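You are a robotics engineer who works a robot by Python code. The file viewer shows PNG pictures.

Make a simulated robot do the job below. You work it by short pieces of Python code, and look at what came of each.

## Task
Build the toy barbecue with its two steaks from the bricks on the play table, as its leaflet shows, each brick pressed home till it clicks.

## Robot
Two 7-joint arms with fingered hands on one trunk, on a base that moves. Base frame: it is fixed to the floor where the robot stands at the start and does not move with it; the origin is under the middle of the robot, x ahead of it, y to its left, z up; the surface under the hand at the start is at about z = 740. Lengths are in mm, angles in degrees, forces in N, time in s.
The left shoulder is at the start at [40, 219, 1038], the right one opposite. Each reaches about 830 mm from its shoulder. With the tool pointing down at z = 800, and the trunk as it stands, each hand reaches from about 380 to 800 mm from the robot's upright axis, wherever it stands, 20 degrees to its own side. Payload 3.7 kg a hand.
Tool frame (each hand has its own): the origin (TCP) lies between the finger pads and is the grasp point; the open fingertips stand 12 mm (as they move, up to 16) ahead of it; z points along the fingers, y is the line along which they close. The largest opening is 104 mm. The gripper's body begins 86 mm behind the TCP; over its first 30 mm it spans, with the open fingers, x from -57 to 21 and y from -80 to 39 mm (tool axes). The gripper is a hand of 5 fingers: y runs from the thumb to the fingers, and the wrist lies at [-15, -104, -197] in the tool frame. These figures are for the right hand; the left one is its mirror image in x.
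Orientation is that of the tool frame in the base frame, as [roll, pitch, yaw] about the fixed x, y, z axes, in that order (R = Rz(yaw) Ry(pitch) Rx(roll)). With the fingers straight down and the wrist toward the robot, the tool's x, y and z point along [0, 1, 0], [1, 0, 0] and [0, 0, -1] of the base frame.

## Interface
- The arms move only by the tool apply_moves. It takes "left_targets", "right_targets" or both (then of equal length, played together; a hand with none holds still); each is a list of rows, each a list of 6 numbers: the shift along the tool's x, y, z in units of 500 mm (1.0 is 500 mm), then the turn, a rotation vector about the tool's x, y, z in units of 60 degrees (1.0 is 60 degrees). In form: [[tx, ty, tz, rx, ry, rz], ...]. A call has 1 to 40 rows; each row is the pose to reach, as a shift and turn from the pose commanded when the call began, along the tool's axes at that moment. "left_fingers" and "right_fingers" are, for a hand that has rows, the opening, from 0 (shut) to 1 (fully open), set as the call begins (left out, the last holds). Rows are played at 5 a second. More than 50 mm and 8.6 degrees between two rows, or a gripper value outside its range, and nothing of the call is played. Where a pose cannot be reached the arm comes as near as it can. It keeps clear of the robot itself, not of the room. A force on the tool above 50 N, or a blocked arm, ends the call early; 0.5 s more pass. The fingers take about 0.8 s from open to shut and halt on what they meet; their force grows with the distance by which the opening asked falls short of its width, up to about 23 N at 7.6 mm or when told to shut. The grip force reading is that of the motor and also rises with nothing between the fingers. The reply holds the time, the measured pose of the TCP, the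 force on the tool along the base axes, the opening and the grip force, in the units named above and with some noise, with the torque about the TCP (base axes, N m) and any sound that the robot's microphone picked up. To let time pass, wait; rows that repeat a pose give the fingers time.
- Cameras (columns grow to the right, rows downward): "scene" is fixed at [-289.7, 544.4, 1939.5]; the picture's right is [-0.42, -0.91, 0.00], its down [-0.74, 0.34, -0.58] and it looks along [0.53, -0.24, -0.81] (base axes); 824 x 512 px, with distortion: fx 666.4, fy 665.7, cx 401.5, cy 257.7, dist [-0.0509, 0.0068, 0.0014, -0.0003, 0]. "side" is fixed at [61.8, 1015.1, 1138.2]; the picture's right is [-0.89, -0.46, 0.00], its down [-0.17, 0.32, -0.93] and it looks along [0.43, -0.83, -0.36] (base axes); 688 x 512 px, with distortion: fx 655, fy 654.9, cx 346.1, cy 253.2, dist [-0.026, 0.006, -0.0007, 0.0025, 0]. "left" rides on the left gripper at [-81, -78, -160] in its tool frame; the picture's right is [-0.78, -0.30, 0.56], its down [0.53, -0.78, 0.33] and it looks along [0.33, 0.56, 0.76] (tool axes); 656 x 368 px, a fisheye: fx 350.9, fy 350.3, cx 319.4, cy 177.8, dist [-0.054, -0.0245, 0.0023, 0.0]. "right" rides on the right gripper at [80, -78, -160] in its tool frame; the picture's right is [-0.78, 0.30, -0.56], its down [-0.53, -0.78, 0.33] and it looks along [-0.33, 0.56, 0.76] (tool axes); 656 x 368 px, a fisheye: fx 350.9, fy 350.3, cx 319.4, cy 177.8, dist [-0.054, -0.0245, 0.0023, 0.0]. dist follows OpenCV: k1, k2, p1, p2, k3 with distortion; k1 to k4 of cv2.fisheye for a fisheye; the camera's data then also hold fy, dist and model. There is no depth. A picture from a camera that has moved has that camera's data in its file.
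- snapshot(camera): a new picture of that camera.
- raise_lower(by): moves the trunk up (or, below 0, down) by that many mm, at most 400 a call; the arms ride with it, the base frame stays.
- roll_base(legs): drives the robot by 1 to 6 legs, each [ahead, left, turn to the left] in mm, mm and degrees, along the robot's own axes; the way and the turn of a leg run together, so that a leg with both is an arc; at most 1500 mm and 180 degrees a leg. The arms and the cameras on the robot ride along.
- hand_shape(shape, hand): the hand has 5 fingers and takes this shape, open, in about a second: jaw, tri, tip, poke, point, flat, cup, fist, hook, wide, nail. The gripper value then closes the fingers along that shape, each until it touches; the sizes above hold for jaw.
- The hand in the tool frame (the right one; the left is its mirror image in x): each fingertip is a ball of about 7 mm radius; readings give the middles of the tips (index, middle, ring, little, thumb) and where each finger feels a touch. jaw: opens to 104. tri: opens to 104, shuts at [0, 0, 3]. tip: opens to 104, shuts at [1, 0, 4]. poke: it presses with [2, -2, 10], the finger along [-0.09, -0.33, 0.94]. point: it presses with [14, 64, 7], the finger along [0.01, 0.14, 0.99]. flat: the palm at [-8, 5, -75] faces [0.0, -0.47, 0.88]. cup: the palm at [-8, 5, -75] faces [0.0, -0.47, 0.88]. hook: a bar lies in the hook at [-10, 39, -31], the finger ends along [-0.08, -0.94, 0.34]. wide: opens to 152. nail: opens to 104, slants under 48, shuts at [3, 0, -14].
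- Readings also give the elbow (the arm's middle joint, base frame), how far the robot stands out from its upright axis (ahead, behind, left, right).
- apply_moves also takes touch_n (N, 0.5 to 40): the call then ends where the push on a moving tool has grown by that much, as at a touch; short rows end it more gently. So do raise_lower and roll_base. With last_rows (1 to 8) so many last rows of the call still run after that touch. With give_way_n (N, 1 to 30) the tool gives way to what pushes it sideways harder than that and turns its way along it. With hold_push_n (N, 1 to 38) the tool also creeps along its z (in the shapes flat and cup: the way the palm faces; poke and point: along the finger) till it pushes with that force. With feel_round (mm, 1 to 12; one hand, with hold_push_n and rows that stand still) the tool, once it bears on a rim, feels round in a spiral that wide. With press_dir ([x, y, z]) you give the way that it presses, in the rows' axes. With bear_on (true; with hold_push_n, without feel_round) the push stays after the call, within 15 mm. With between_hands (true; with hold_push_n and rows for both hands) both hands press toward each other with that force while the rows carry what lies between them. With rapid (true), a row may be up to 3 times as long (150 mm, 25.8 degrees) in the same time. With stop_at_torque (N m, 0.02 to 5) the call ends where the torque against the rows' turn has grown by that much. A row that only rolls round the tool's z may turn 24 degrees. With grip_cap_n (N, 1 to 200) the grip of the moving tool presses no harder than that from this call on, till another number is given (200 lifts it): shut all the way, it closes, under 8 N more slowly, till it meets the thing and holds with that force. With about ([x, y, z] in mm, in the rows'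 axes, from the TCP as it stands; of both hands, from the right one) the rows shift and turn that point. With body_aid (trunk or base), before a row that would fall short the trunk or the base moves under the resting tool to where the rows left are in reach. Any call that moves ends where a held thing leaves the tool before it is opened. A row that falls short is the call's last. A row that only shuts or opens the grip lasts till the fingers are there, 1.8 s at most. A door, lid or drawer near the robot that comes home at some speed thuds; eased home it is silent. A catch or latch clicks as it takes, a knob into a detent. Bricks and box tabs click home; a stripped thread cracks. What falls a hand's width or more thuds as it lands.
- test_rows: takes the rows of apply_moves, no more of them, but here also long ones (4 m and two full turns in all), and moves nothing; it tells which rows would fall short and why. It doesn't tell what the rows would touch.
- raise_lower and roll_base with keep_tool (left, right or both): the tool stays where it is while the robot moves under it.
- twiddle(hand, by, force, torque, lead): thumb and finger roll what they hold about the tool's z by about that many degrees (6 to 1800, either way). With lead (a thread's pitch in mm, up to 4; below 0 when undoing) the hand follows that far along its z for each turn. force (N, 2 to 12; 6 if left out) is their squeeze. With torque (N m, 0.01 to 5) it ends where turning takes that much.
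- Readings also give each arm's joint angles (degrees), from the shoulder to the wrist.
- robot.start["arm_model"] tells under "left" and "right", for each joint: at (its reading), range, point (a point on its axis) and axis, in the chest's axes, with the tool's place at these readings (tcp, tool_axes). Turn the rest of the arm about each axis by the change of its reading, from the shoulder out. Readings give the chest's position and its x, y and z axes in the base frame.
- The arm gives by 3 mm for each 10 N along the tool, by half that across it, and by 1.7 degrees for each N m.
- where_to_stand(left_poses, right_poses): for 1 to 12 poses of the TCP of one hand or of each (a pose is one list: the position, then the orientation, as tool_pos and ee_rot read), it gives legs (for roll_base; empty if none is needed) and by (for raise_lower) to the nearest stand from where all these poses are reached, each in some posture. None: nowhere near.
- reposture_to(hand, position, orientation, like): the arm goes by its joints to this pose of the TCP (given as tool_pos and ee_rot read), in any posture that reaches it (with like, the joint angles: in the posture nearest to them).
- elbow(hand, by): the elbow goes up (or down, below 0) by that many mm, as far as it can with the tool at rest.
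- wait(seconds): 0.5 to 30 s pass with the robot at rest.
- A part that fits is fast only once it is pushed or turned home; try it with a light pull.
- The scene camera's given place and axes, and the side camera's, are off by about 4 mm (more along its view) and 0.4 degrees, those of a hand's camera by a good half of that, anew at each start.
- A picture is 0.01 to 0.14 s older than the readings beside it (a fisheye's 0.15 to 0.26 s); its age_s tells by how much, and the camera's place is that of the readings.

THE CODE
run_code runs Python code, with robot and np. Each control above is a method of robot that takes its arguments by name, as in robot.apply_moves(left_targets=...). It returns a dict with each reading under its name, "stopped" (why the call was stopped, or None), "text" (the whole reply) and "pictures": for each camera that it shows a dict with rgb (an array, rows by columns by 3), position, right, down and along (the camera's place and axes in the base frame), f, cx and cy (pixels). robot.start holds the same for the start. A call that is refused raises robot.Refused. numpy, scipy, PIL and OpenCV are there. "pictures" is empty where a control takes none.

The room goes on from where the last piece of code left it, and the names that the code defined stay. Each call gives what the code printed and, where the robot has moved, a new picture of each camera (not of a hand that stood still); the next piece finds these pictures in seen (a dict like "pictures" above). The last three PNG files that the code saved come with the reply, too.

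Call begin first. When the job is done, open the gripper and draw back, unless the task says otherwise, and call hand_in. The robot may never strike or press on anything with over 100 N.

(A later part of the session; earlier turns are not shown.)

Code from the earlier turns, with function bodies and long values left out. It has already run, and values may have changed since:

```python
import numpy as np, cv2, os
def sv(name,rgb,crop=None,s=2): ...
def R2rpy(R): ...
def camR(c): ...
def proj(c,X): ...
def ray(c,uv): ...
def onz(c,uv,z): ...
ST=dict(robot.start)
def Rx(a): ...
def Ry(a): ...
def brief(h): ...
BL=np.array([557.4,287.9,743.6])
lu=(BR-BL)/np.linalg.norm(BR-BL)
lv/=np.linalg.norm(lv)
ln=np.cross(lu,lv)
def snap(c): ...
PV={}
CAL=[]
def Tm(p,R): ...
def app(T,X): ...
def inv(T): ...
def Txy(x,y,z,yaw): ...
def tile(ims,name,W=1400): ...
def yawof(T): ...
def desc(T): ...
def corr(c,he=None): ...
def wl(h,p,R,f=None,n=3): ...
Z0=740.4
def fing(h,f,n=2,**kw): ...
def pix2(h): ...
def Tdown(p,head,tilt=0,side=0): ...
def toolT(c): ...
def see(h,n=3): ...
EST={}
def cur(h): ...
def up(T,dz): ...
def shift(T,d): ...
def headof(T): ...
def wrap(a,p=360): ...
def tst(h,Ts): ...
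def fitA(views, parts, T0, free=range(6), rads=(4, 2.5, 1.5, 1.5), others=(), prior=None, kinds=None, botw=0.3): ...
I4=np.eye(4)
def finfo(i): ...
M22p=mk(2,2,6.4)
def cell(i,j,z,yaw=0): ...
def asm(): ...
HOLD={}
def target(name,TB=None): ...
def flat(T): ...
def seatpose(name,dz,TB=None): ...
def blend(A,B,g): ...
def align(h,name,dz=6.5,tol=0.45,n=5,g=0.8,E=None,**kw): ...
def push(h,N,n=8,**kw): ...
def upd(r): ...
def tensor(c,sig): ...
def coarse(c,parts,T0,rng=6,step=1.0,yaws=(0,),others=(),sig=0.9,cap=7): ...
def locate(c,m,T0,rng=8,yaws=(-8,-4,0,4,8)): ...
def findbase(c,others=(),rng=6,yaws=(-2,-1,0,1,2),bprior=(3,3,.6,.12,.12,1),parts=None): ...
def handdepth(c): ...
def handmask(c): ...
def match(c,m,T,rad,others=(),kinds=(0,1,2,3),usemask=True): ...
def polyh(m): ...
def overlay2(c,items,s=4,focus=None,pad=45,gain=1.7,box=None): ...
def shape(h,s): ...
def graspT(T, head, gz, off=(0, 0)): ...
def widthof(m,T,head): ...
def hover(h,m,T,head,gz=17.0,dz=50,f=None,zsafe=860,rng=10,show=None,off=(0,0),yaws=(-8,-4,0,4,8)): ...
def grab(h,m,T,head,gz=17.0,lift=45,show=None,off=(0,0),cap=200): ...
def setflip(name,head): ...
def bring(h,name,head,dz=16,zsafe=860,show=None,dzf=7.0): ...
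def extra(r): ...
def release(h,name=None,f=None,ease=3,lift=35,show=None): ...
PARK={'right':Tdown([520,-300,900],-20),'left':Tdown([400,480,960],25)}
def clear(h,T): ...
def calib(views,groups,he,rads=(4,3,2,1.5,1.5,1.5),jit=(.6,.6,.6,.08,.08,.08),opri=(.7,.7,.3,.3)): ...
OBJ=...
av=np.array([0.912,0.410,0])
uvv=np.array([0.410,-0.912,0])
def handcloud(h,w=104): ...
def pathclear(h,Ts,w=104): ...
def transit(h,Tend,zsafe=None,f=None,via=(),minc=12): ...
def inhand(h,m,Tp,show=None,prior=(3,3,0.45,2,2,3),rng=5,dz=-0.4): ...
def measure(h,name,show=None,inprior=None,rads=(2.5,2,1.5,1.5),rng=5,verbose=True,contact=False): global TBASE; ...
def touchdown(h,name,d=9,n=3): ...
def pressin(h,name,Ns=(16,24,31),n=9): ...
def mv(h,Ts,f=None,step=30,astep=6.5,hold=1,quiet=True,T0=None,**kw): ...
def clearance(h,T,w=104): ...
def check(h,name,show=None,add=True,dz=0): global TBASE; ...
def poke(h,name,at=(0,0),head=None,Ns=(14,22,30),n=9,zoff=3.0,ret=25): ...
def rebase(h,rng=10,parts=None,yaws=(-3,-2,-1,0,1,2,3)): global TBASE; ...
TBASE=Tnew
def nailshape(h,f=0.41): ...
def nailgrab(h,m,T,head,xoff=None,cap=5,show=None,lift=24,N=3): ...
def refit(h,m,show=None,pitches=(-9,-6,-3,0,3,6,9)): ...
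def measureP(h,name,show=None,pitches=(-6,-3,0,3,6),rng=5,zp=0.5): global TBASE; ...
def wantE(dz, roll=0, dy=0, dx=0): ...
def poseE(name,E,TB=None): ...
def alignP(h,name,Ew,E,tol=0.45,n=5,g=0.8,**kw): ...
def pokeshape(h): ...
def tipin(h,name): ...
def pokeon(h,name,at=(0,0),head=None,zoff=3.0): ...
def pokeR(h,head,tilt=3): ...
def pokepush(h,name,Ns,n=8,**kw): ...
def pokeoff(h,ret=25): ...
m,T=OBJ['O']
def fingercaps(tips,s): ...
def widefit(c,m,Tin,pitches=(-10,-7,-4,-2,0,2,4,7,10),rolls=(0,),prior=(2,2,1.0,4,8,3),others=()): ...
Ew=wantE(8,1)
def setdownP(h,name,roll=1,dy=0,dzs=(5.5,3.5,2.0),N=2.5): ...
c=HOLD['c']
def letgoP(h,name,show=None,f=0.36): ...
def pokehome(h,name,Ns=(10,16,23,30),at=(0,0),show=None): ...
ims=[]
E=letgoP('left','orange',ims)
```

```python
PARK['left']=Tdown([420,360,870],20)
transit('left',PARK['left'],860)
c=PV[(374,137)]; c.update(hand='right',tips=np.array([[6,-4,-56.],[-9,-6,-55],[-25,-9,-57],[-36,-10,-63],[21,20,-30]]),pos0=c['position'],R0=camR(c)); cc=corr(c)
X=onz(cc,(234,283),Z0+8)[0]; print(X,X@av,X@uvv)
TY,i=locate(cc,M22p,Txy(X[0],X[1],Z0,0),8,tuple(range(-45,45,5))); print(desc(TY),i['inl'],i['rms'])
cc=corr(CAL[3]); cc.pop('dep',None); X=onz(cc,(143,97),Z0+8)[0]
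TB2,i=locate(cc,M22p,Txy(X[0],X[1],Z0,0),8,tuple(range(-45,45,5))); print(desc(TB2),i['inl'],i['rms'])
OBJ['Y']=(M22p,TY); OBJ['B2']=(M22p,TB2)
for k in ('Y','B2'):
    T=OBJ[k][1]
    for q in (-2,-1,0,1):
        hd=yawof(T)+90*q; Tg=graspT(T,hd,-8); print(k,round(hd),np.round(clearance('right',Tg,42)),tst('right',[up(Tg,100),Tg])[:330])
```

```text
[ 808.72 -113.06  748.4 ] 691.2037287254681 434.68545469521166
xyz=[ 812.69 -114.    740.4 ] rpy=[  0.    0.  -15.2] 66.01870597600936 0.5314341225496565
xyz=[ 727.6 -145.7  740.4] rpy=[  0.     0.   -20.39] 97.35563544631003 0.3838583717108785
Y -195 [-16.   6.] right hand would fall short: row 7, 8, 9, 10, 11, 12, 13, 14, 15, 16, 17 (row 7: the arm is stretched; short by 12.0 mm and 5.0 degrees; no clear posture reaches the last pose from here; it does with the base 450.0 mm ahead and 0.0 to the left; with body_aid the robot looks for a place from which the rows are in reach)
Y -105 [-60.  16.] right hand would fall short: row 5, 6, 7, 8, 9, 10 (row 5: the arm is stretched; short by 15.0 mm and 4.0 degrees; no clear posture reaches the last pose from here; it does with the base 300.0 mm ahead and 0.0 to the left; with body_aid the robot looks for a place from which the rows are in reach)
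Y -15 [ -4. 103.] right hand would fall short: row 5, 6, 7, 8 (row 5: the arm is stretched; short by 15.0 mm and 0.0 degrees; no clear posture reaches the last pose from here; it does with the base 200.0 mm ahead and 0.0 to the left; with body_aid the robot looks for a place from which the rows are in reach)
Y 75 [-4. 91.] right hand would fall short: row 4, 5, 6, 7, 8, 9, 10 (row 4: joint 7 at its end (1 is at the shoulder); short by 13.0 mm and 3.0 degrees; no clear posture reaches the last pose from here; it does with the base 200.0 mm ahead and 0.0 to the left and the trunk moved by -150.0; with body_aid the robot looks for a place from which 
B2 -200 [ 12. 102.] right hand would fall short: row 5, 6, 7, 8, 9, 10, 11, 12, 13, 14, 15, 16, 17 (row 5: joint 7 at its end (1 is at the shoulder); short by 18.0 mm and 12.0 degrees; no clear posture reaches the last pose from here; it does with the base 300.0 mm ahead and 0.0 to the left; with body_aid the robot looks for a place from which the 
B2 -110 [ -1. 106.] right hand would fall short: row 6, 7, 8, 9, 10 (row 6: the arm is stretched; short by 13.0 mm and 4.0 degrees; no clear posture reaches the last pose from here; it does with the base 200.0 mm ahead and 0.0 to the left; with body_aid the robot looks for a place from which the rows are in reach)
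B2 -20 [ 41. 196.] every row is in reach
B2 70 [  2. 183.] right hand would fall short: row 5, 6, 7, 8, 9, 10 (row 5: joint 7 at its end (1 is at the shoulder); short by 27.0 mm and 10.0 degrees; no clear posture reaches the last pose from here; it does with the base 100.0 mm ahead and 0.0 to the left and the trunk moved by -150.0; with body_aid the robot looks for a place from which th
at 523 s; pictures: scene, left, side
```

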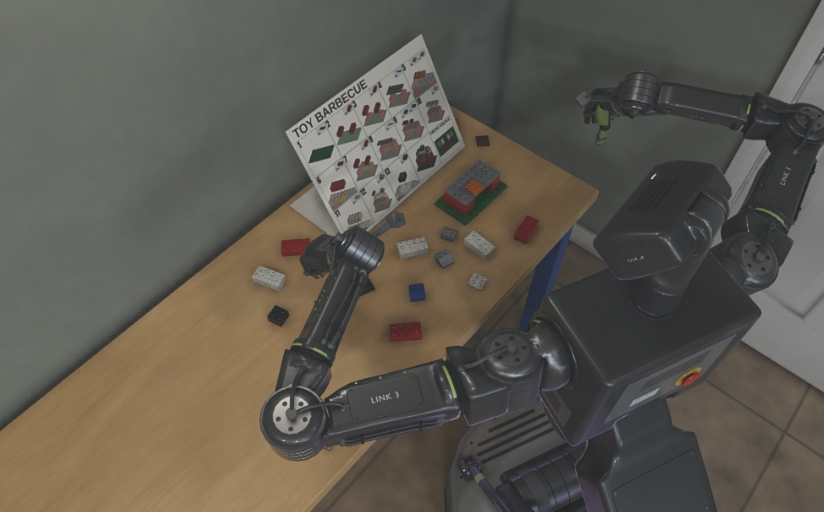

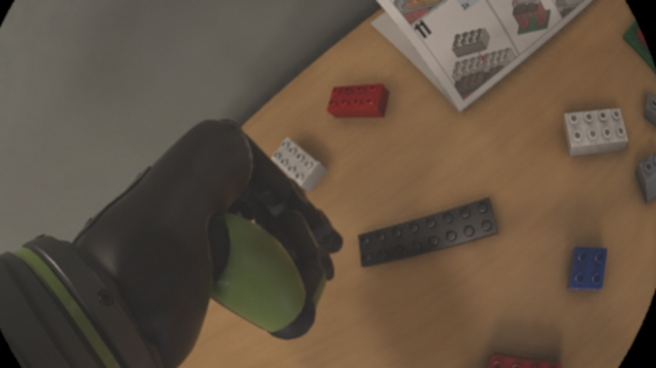

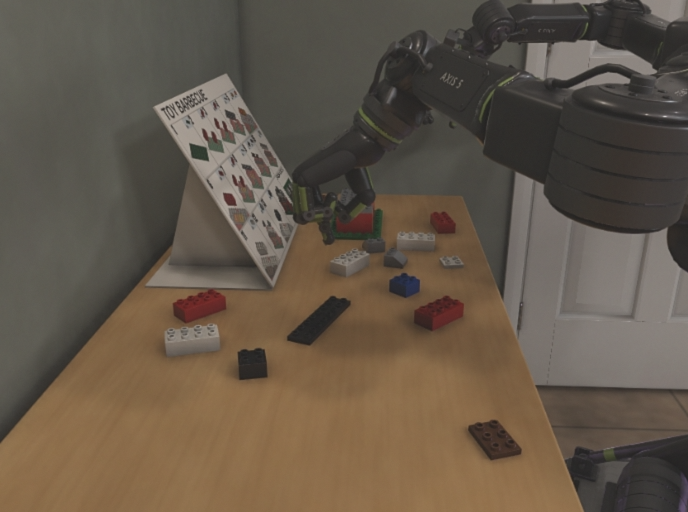

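```python
S=snap('scene')
for z in (200,300): print(z,onz(S,[(447,490),(452,445),(480,410),(520,395)],z)[:,:2].round().tolist())
for z in (0,300,700): X=onz(S,[(522,325),(545,300),(572,232)],z); print('leg',z,np.c_[X@av,X@uvv].round().tolist())
sv('a.png',np.clip(S['rgb']*1.6,0,255),(400,180,824,512),3)
def leanT(T,head,gz,lean,h,off=(0,0)):
    # nail pinch leaning sideways about the line between the nails (tool z=-7)
    s=1 if h=='right' else -1; G0=graspT(T,head,gz,off); A=Tm([0,0,-7],np.eye(3)); return G0@A@Tm([0,0,0],Ry(s*lean))@inv(A)
for lean in (0,8,12,15):
    Tg=leanT(TY,-15,-7,lean,'right'); print(lean,clearance('right',Tg,42),app(Tg,[80,-78,-160]),app(Tg,[-15,-104,-197]),app(Tg,[-45,25,-22]))
Tg=leanT(TY,-15,-7,12,'right')
r=robot.where_to_stand(right_poses=[list(map(float,np.r_[T[:3,3],R2rpy(T[:3,:3])])) for T in (Tg,up(Tg,60))]); print(r['text'])
```

```text
200 [[119.0, 228.0], [220.0, 162.0], [276.0, 46.0], [268.0, -77.0]]
300 [[95.0, 246.0], [191.0, 184.0], [244.0, 75.0], [236.0, -41.0]]
leg 0 [[383.0, 481.0], [381.0, 614.0], [471.0, 926.0]]
leg 300 [[318.0, 312.0], [315.0, 424.0], [392.0, 688.0]]
leg 700 [[230.0, 86.0], [228.0, 170.0], [286.0, 370.0]]
0 (np.float64(-3.32736708166491), np.float64(102.94850754498157)) [758.39 -16.35 893.4 ] [ 708.4  -101.21  930.4 ] [ 825.02 -163.98  755.4 ]
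8 (np.float64(13.646187756372825), np.float64(106.35495688017295)) [752.61 -37.65 903.04] [ 701.5  -126.58  926.46] [ 824.58 -165.57  748.99]
12 (np.float64(18.079551679564418), np.float64(108.07456718560456)) [749.59 -48.73 906.69] [ 698.12 -139.01  923.13] [ 824.46 -166.04  745.72]
15 (np.float64(18.66939610221101), np.float64(109.36458026391392)) [747.3  -57.19 908.89] [ 695.64 -148.17  920.04] [ 824.4  -166.25  743.24]
legs: [[225.0, 0.0, 0.0]]
by: 0.0
at 523 s; pictures: scene, side, a.png
```

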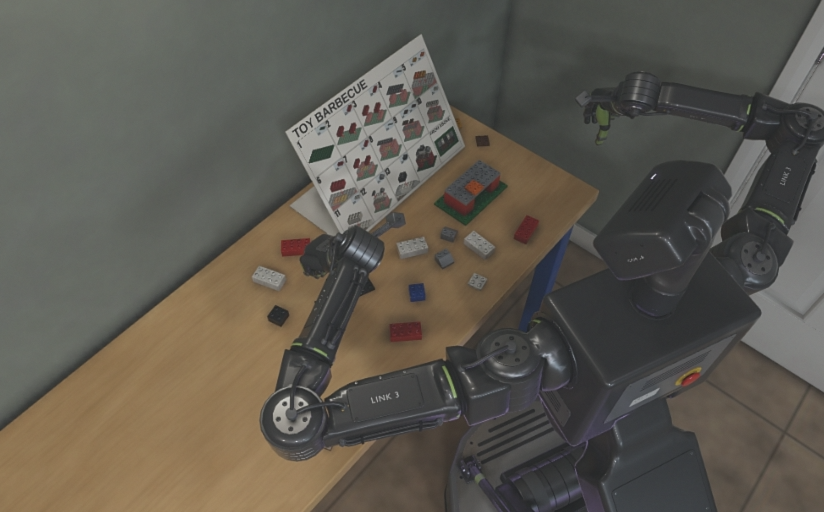

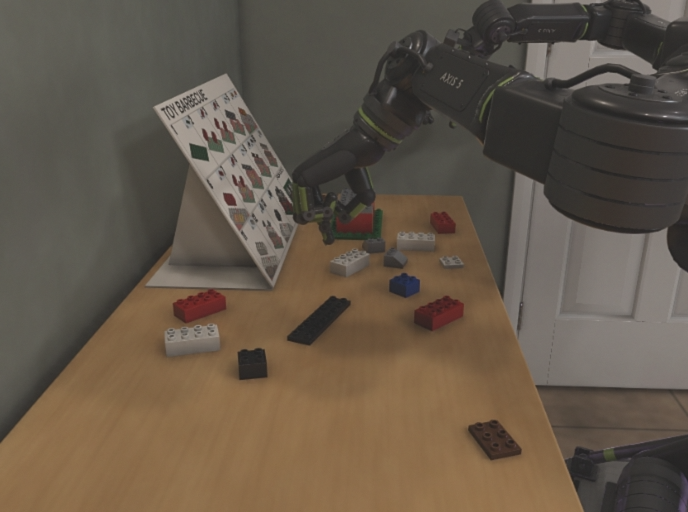

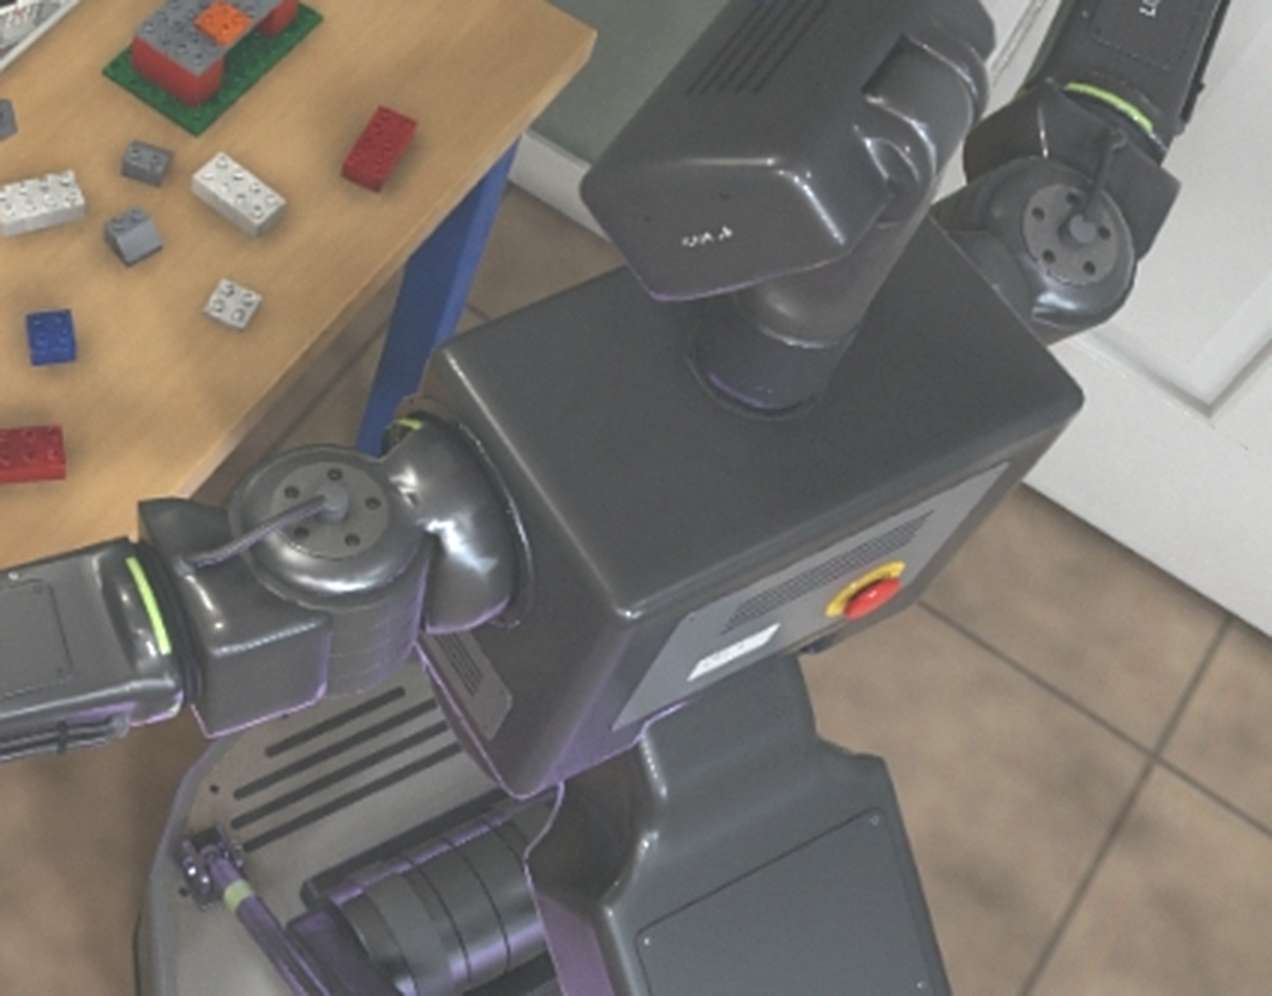

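```python
mv('right',Tdown([500,-300,930],-25),hold=1)
r=upd(robot.roll_base(legs=[[0,0,22],[40,0,0]],touch_n=8)); print(r['stopped'],ST['robot x, y, heading'],brief('right'),brief('left'),extra(r)); EST.clear()
nailshape('right'); print(ST['right_fingertips'])
Tg=leanT(TY,-15,-7,10,'right'); print(tst('right',[up(Tg,90),Tg]))
rebase('right',10)
```

```text
None [39.1, 11.5, 21.9] right t=529.3 pos=[612.5, -75.4, 931.9] rot=[179.8, 0.1, 86.7] F=[0.0, 0.7, -0.3] T=[0.02, -0.02, -0.04] w=50.9 gf=0.1 left t=529.3 pos=[290.2, 506.9, 870.8] rot=[-179.9, 0.2, 131.9] F=[0.5, 0.0, 0.3] T=[0.02, -0.01, 0.02] w=0.1 gf=0.2 []
[[1.0, 28.4, -14.1], [-8.8, -4.3, -46.9], [-25.4, -6.2, -55.7], [-36.8, -8.3, -61.8], [1.2, -29.3, -14.3]]
every row is in reach
 base [579.77 -35.81 739.98] -66.62 inl 1212 rms 0.36 A=514.1
at 532 s; pictures: scene, right, left, side
```

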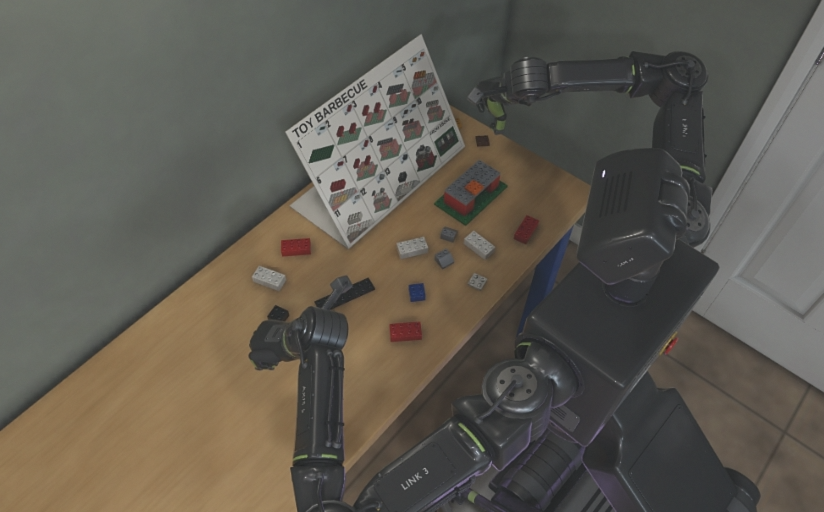

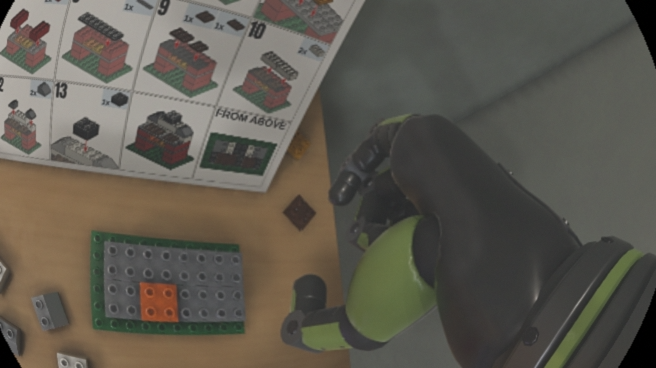

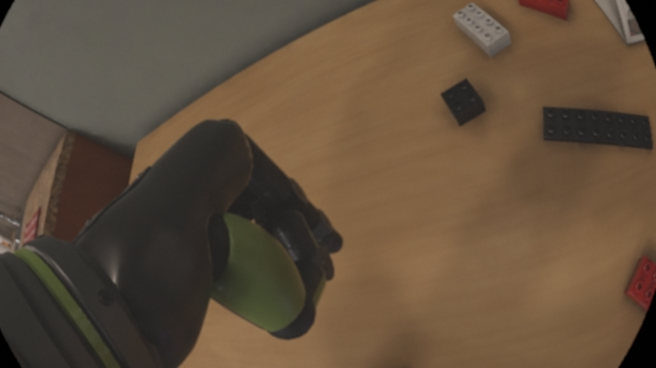

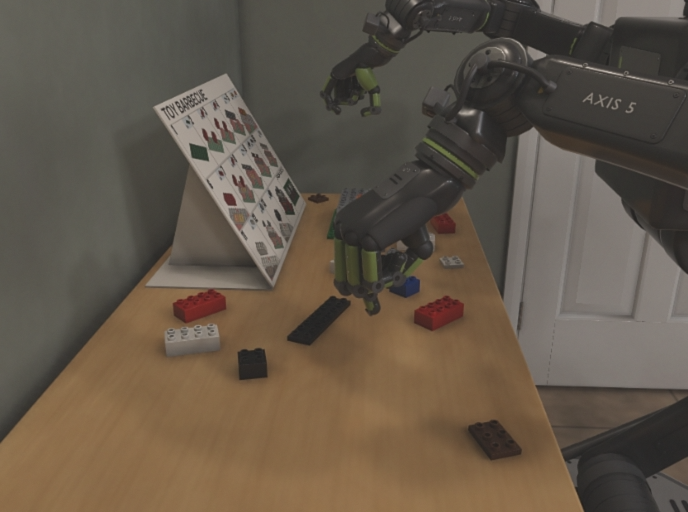

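```python
c=see('right')
for uv in [(268,192),(364,0),(316,97)]:
    v=ray(c,uv)[0]; t=((BL-c['position'])@ln)/(v@ln); X=c['position']+t*v; print(X,(X-BL)@lu,(X-BL)@lv)
_hc=handcloud
def handcloud(h,w=104):
    Pn,r=_hc(h,w)
    if ST[h+'_shape']=='nail' and w<60:
        s=1 if h=='right' else -1; hw=w/2+7
        B=[([0,hw,-14],8),([0,hw+16,-28],10),([0,hw+28,-48],11),([0,-hw,-15],8),([0,-hw-23,-17],10.5),([0,-hw-20,-35],10),([-2,-hw-16,-52],13),([-9,22,-30],10),([-25,22,-32],10),([-42,20,-38],10)]
        Pn=np.vstack([np.array([b[0] for b in B],float)*[s,1,1],Pn[11:]]); r=np.r_[[b[1] for b in B],r[11:]]
    return Pn,r
Tg=leanT(TY,-15,-7,10,'right')
print([np.round(clearance('right',up(Tg,dz),42),1) for dz in (0,10,20,30,45,60,80)])
Tv=shift(up(Tg,45),12*uvv)
Ts=[Tdown([660,-200,860],-15),shift(Tv,-60*av+20*uvv+[0,0,20]),Tv]
print(pathclear('right',Ts,42),tst('right',Ts))
```

```text
[ 730.88 -101.54  740.33] 426.3352648277036 -3.4241548095955507
[838.29 -48.69 947.03] 422.09518223530495 235.3917880178988
[789.95 -75.13 852.11] 426.4186875117845 125.72989830165632
[array([  6.7, 105.8]), array([  6.7, 105.8]), array([  6.7, 105.8]), array([  6.7, 105.8]), array([  6.9, 105.8]), array([  9.3, 105.8]), array([ 15.8, 105.8])]
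[ 18.78 105.82] every row is in reach
at 532 s; pictures: scene, side
```

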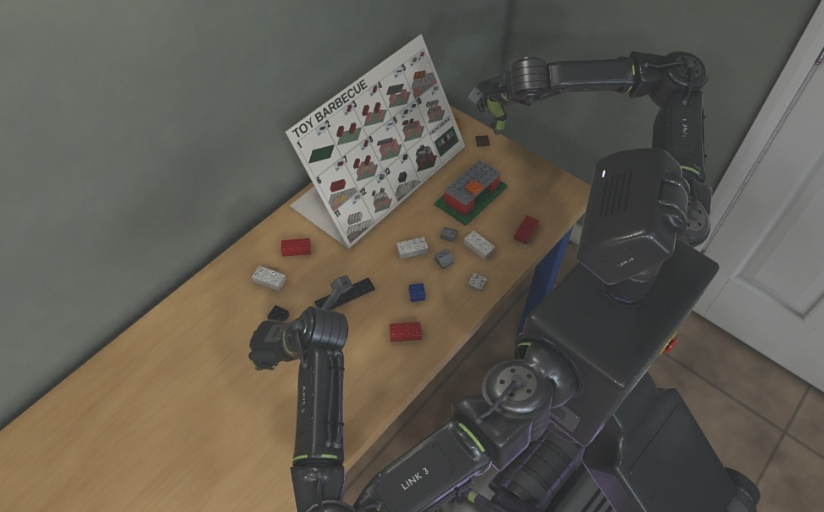

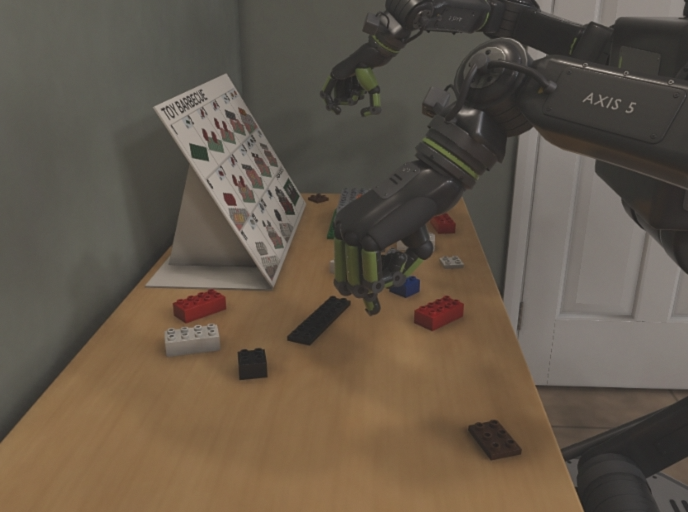

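```python
mv('right',Ts[:2],hold=0); mv('right',Ts[2],step=12,hold=3,touch_n=3)
c=see('right'); TY,i=locate(c,M22p,TY,6,(-6,-3,0,3,6)); print(desc(TY),i['inl'],i['rms'],TY[:3,3]@av,TY[:3,3]@uvv)
im=overlay2(c,[(M22p,TY)],3,box=(150,60,450,368))
for v in np.arange(0,120,4):
    u,w=proj(c,BL+423*lu+v*lv)[0]; cv2.circle(im,(int((u-150+.5)*3),int((w-60+.5)*3)),1,(255,0,255),-1)
tile([im],'a.png')
```

```text
xyz=[ 810.9  -112.51  740.4 ] rpy=[  0.     0.   -15.53] 90.73155485391618 0.4196285511744549 693.408501051938 435.0739902441103
at 538 s; pictures: scene, right, side, a.png
```

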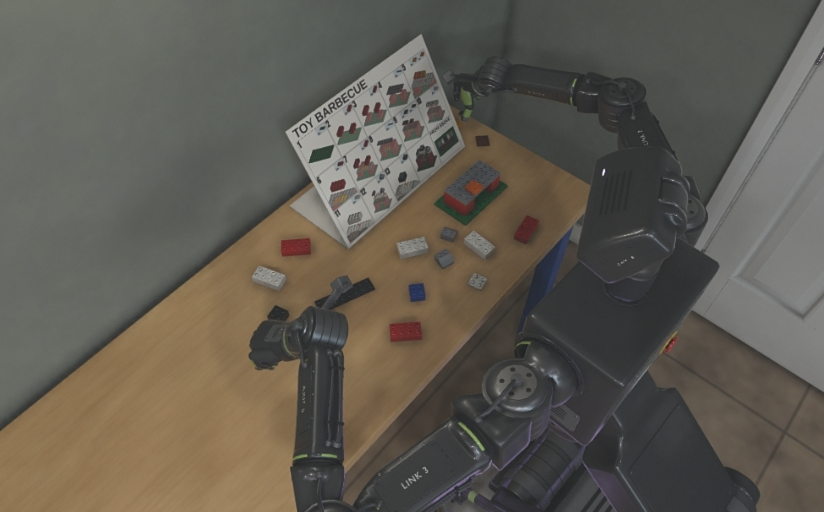

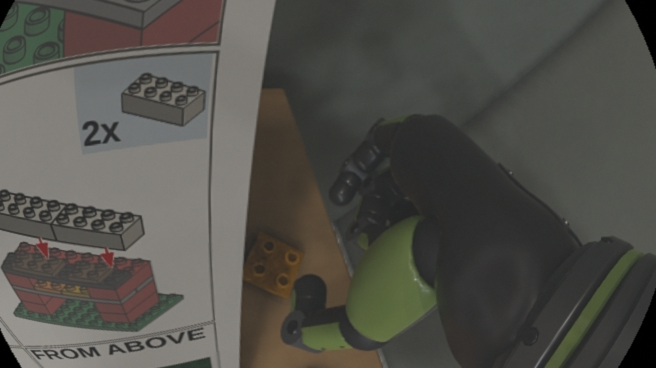

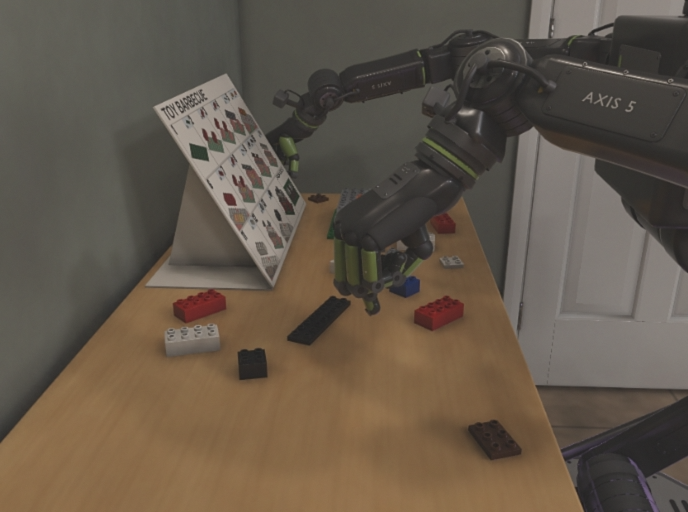

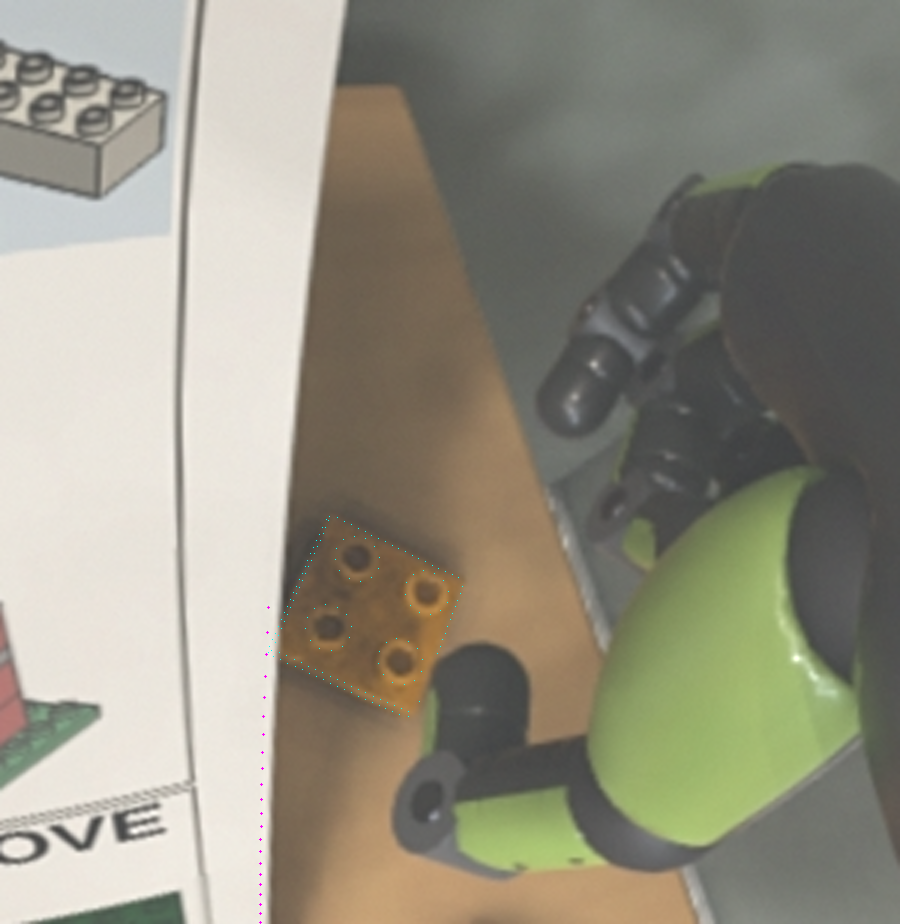

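```python
TYs=TY@Txy(0,0,0,8); Tg=leanT(TYs,-8,-7,10,'right',off=(-1.0,2.0)); print(clearance('right',Tg,42),tst('right',Tg))
r=mv('right',[shift(up(Tg,30),6*uvv),up(Tg,15)],step=6,hold=3,touch_n=2); assert not r['stopped']
c=see('right'); print(desc(inv(c['Tt'])@TY)); ims=[overlay2(c,[(M22p,TY)],3,box=(200,120,420,368))]
r=mv('right',up(Tg,3),step=3,hold=3,touch_n=2); assert not r['stopped']
c=see('right'); print(desc(inv(c['Tt'])@TY)); ims+=[overlay2(c,[(M22p,TY)],3,box=(200,120,420,368))]
tile(ims,'a.png')
```

```text
(np.float64(12.200138902623223), np.float64(100.54155834617518)) every row is in reach
xyz=[-1.51 -2.87  7.91] rpy=[170.17   1.58  97.91]
xyz=[ 0.01 -0.95 -4.04] rpy=[170.18   1.65  97.89]
at 542 s; pictures: scene, right, side, a.png
```

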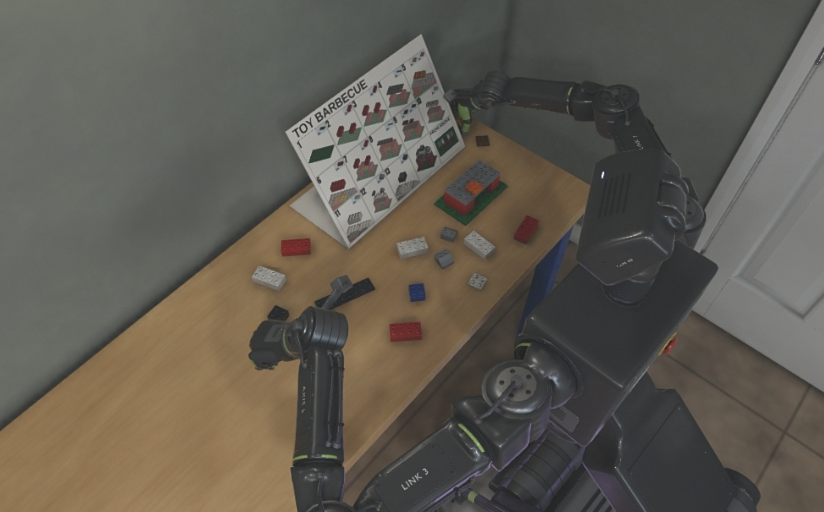

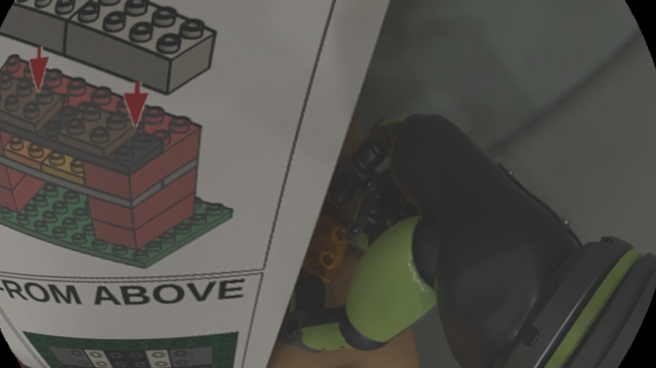

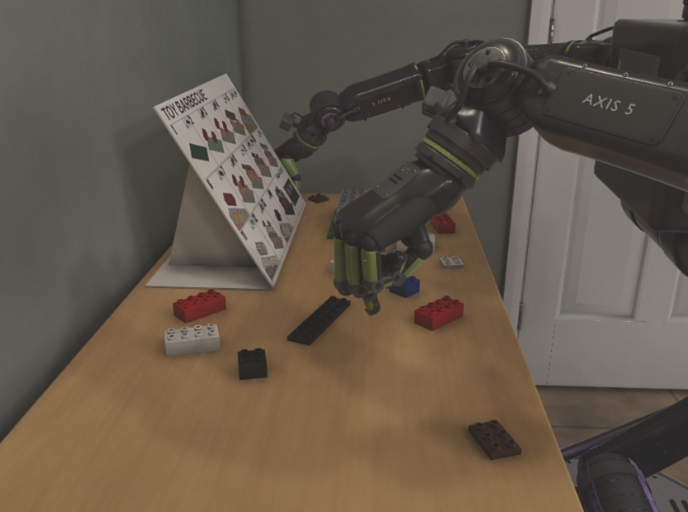

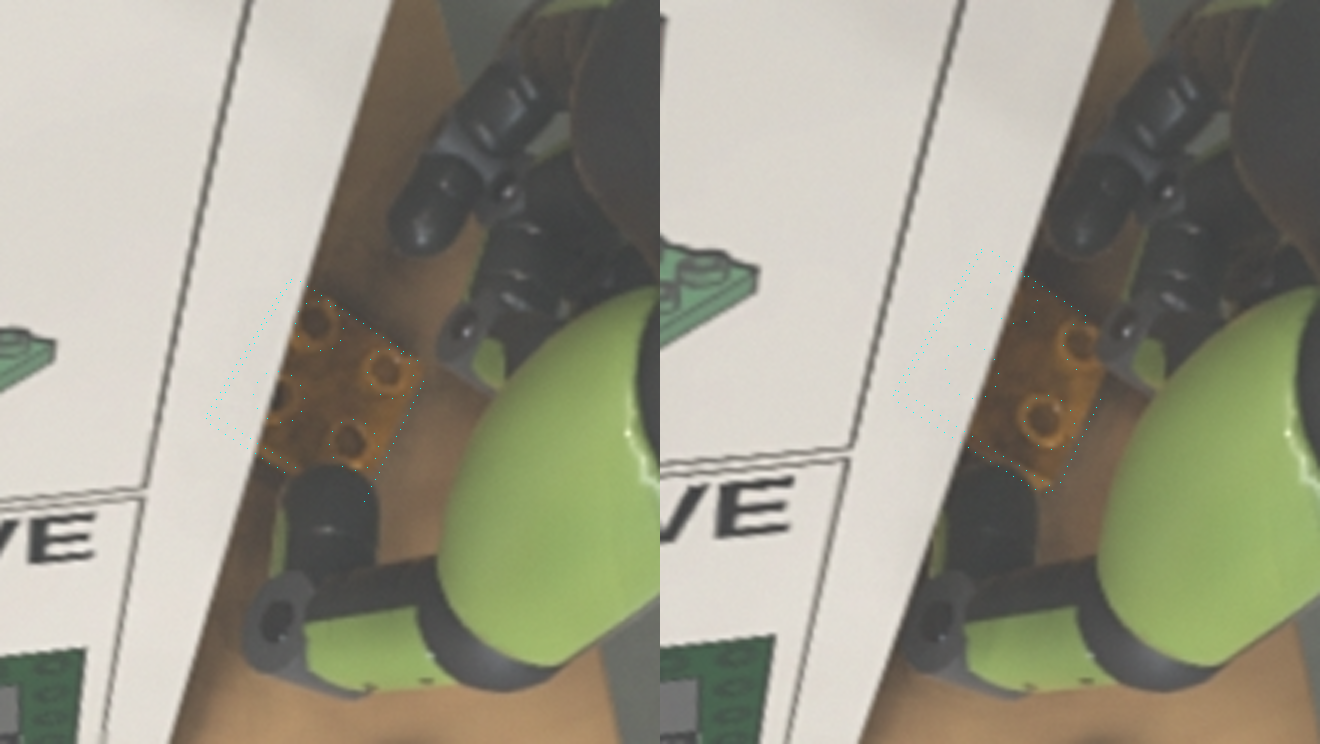

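```python
h='right'; m=M22p
def downdir(h): return [float(v) for v in pix2(h)[:3,:3].T@[0,0,-1.]]
r=mv(h,up(cur(h),-7),step=1.2,hold=1,touch_n=2)
r=push(h,3,4,press_dir=downdir(h)); print(r.get('right_touch'))
r=push(h,3,8,right_fingers=0.0,grip_cap_n=5,press_dir=downdir(h)); print(r.get('right_touch'))
Tp=inv(pix2(h))@TY; print(desc(Tp))
r=mv(h,[up(cur(h),8),shift(up(cur(h),28),22*uvv)],step=5,hold=2); print(r.get('right_touch'),ST['right_grip_width'])
HOLD['Tin']=Tm([0.5,-0.8,-6.6],Tp[:3,:3]); HOLD['TB']=None; ims=[]
c=see(h,4); best=[]
for yw in (-8,-4,0,4):
    best+=widefit(c,m,HOLD['Tin']@Txy(0,0,0,yw),(-4,0,4),prior=(2,2,0.6,5,8,3))
best.sort(key=lambda q:-q[0]); HOLD['Tin']=inv(c['Tt'])@best[0][1]; refit(h,m,ims,pitches=(-3,0,3)); tile(ims,'a.png')
```

```text
right t=544.0 pos=[811.8, -112.1, 733.6] rot=[-179.7, -9.9, 82.5] F=[0.1, 0.0, 0.9] T=[0.0, -0.01, 0.01] w=43.3 gf=0.1 | err 4.2 0.1 stopped in row 6 (right hand): the force on the tool changed by as much as was asked; []
right t=545.0 pos=[812.2, -111.9, 733.8] rot=[-179.8, -10.0, 82.5] F=[1.0, -0.9, 4.6] T=[-0.03, -0.02, -0.01] w=42.5 gf=0.0 [-0.01, -0.37, 2.48] | stop: None []
[[-2.8, 24.4, -8.0], None, None, None, [-1.7, -23.4, -7.1]]
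right t=546.9 pos=[811.3, -113.0, 733.4] rot=[-179.7, -9.9, 82.5] F=[-1.5, -0.9, 3.0] T=[0.01, 0.07, 0.0] w=26.6 gf=5.1 [-0.86, -0.23, 2.94] | stop: None []
[[1.5, 14.2, -12.2], None, None, None, [-1.0, -17.7, -8.8]]
xyz=[ 1.63 -0.5  -6.82] rpy=[170.24   1.67  97.92]
[[0.9, 14.2, -11.1], None, None, None, [-0.3, -16.2, -9.4]] 26.4
 in hand xyz=[ 2.13 -0.61 -6.04] rpy=[167.77   2.21  93.07] inl 97 rms 0.44 w 26.4 5.0
at 550 s; pictures: scene, right, side, a.png
```

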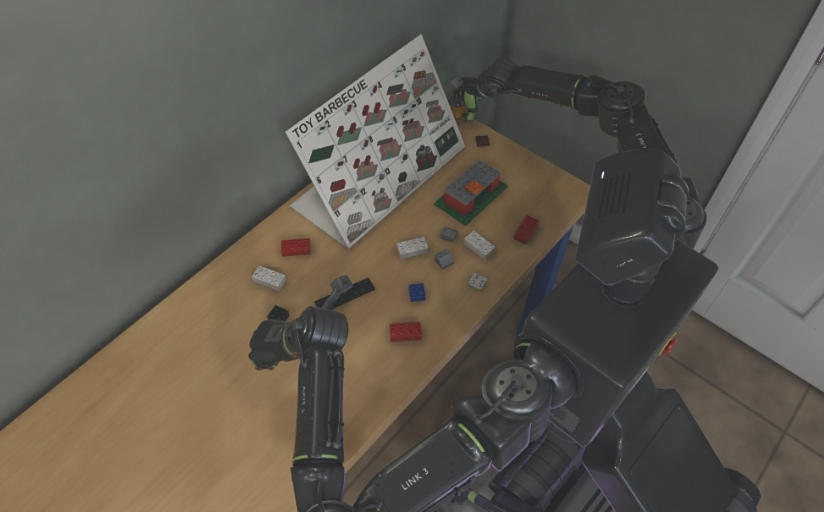

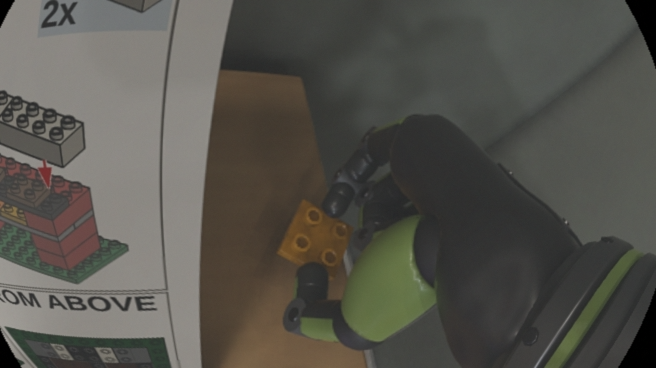

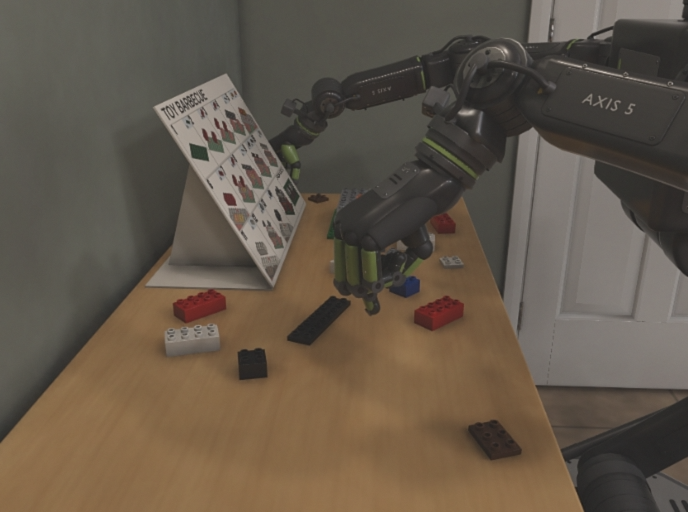

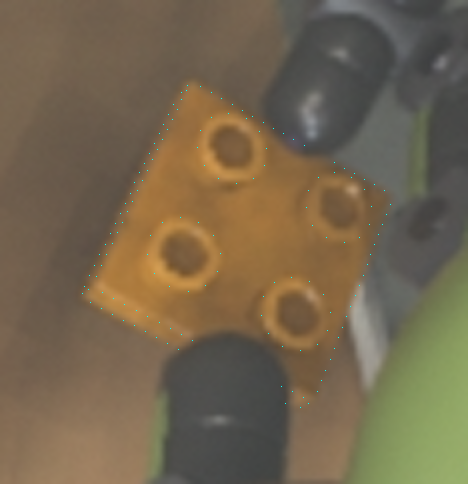

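```python
T0=cur(h); T1=shift(T0,-130*av-15*uvv+[0,0,40])
setflip('yellow',24); Tt=poseE('yellow',wantE(25),TBASE); print(desc(Tt))
Ts=[T1,up(shift(Tt,60*uvv),20)]
print(pathclear(h,Ts+[Tt],30),tst(h,Ts+[Tt]))
mv(h,Ts,step=15,astep=4,hold=1); refit(h,m,pitches=(-3,0,3))
mv(h,poseE('yellow',wantE(22),TBASE),step=12,astep=3,hold=3); E=measureP(h,'yellow',pitches=(-2,0,2),zp=0.25)
mv(h,poseE('yellow',wantE(13,1,0,0.3)),step=4,astep=2,hold=3); E=measureP(h,'yellow',pitches=(-2,0,2),zp=0.25)
Ew=wantE(9,1,0,0.3); E=alignP(h,'yellow',Ew,E,pitches=(-2,0,2),zp=0.2)
c=HOLD['c']; tile([overlay2(c,[(m,HOLD['Th'])]+[(a,HOLD['TB']@b) for a,b in asm()],s=6,pad=35)],'a.png')
```

```text
xyz=[572.19 -57.35 810.23] rpy=[-178.45  -12.33  116.52]
[ 34.95 118.4 ] every row is in reach
 in hand xyz=[ 2.13 -0.71 -5.98] rpy=[165.21   1.67  93.21] inl 114 rms 0.37 w 26.3 4.6
 part vs seat [-0.01 -1.22 21.68] [ 0.06 -1.34 -0.33] | in [ 2.06 -0.76 -5.98] [163.95   1.71] inl 123 rms 0.33 | base [580.71 -35.96 741.29] -66.62 inl 733 rms 0.37
 part vs seat [ 0.32  0.02 13.13] [ 1.13 -0.28 -0.33] | in [ 1.99 -0.75 -5.96] [163.66   1.8 ] inl 127 rms 0.32 | base [581.28 -36.62 740.4 ] -66.64 inl 728 rms 0.36
 part vs seat [ 0.59 -0.15 10.01] [0.88 0.13 0.13] | in [ 1.99 -0.73 -5.94] [163.75   1.89] inl 126 rms 0.32 | base [580.76 -36.44 741.54] -66.55 inl 738 rms 0.36
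at 558 s; pictures: scene, right, side, a.png
```

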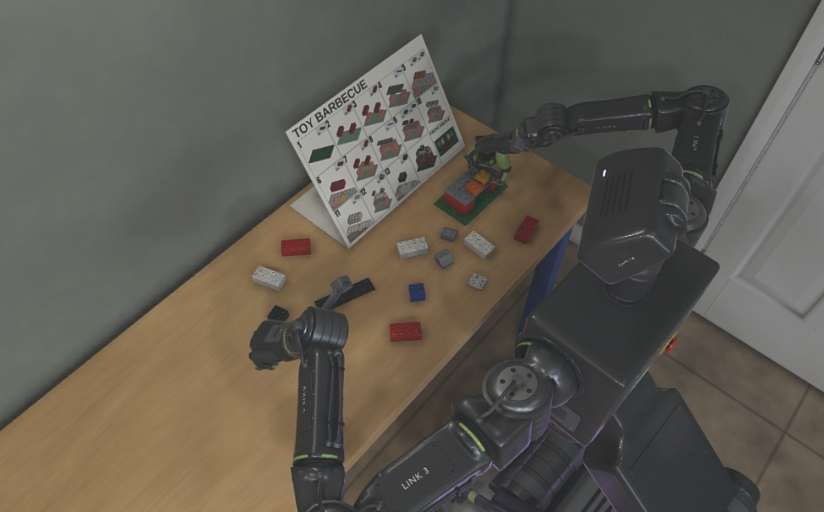

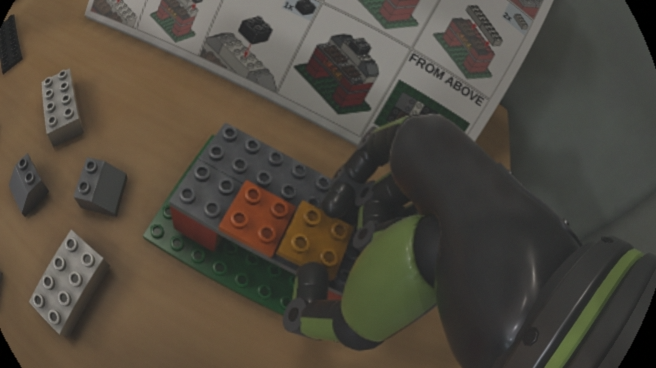

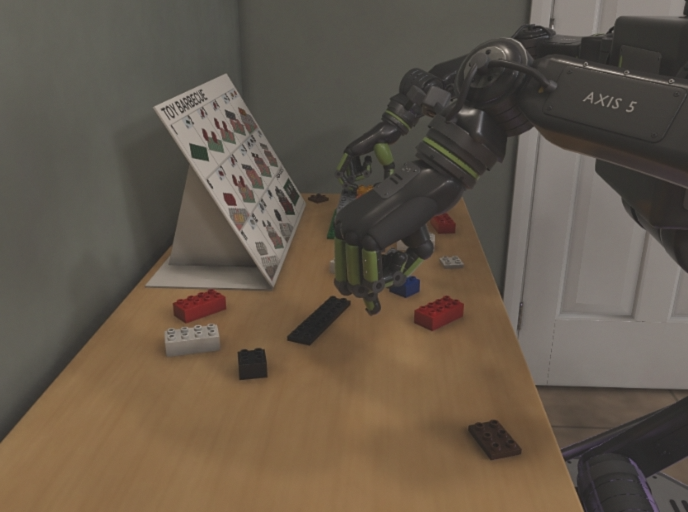

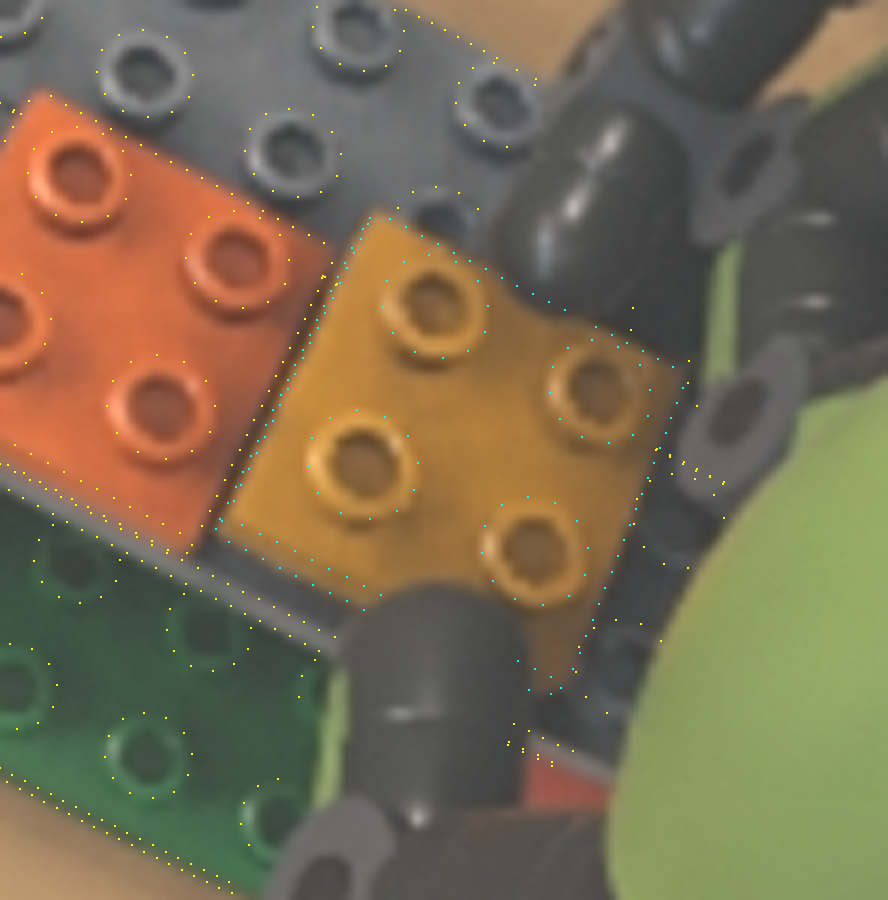

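```python
def setdownP(h,name,roll=1,dy=0,dx=0,dzs=(5.5,3.5,2.0),N=2.5):
    for dz in dzs:
        r=mv(h,blend(cur(h),poseE(name,wantE(dz,roll,dy,dx)),0.9),step=1,hold=2,touch_n=1.5); E=measureP(h,name,pitches=(-2,0,2),zp=0.3); print('  ',dz,r.get(h+'_mean force'),r.get(h+'_touch'))
        if r['stopped']: break
    if N: r=push(h,N,5,press_dir=downdir(h)); E=measureP(h,name,pitches=(-2,0,2),zp=0.5); print(r.get(h+'_touch'))
    return E
E=setdownP(h,'yellow',dx=0.4)
ims=[]
if np.hypot(*E[:2,3])<1.2 and E[2,3]<5: E=letgoP(h,'yellow',ims); tile(ims,'a.png')
```

```text
part vs seat [-0.1   0.04  5.63] [0.7  1.22 0.29] | in [ 1.98 -0.71 -5.89] [164.86   1.7 ] inl 115 rms 0.38 | base [580.96 -35.64 741.  ] -66.51 inl 728 rms 0.35
   5.5 [-0.02, -0.52, 0.3] [[0.4, 15.0, -10.3], None, None, None, [-1.0, -17.0, -9.0]]
right t=560.7 pos=[573.8, -57.3, 790.1] rot=[179.5, -15.7, 116.9] F=[0.7, 0.5, -0.2] T=[-0.03, 0.03, 0.0] w=26.3 gf=5.0 | err 0.4 0.6 stopped in row 4 (right hand): the force on the tool changed by as much as was asked; []
 part vs seat [ 0.3  -0.17  4.21] [ 1.39 -1.65 -0.54] | in [ 1.9  -0.85 -5.8 ] [162.66   1.81] inl 115 rms 0.41 | base [580.57 -36.04 740.24] -66.32 inl 729 rms 0.34
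   3.5 [-0.72, -0.68, 0.14] [[1.2, 14.8, -10.4], None, None, None, [-1.0, -16.4, -8.8]]
right t=562.1 pos=[574.2, -57.7, 787.9] rot=[179.5, -15.5, 116.7] F=[-0.4, -1.1, 2.0] T=[0.02, -0.01, 0.01] w=27.6 gf=5.4 [-0.78, -0.08, 1.77] | stop: None []
 part vs seat [0.47 0.37 2.61] [ 0.83  0.05 -0.38] | in [ 1.68  0.08 -5.75] [164.44   1.17] inl 112 rms 0.41 | base [582.28 -36.17 740.62] -66.44 inl 740 rms 0.34
[[1.3, 15.8, -10.8], None, None, None, [-0.8, -16.8, -9.0]]
 CHECK yellow [0.33 0.41 2.5 ] [ 0.7   1.07 -0.06] inl 125 rms 0.29 | base [581.52 -36.59 739.99] -66.25 inl 1144 rms 0.36
at 566 s; pictures: scene, right, side, a.png
```

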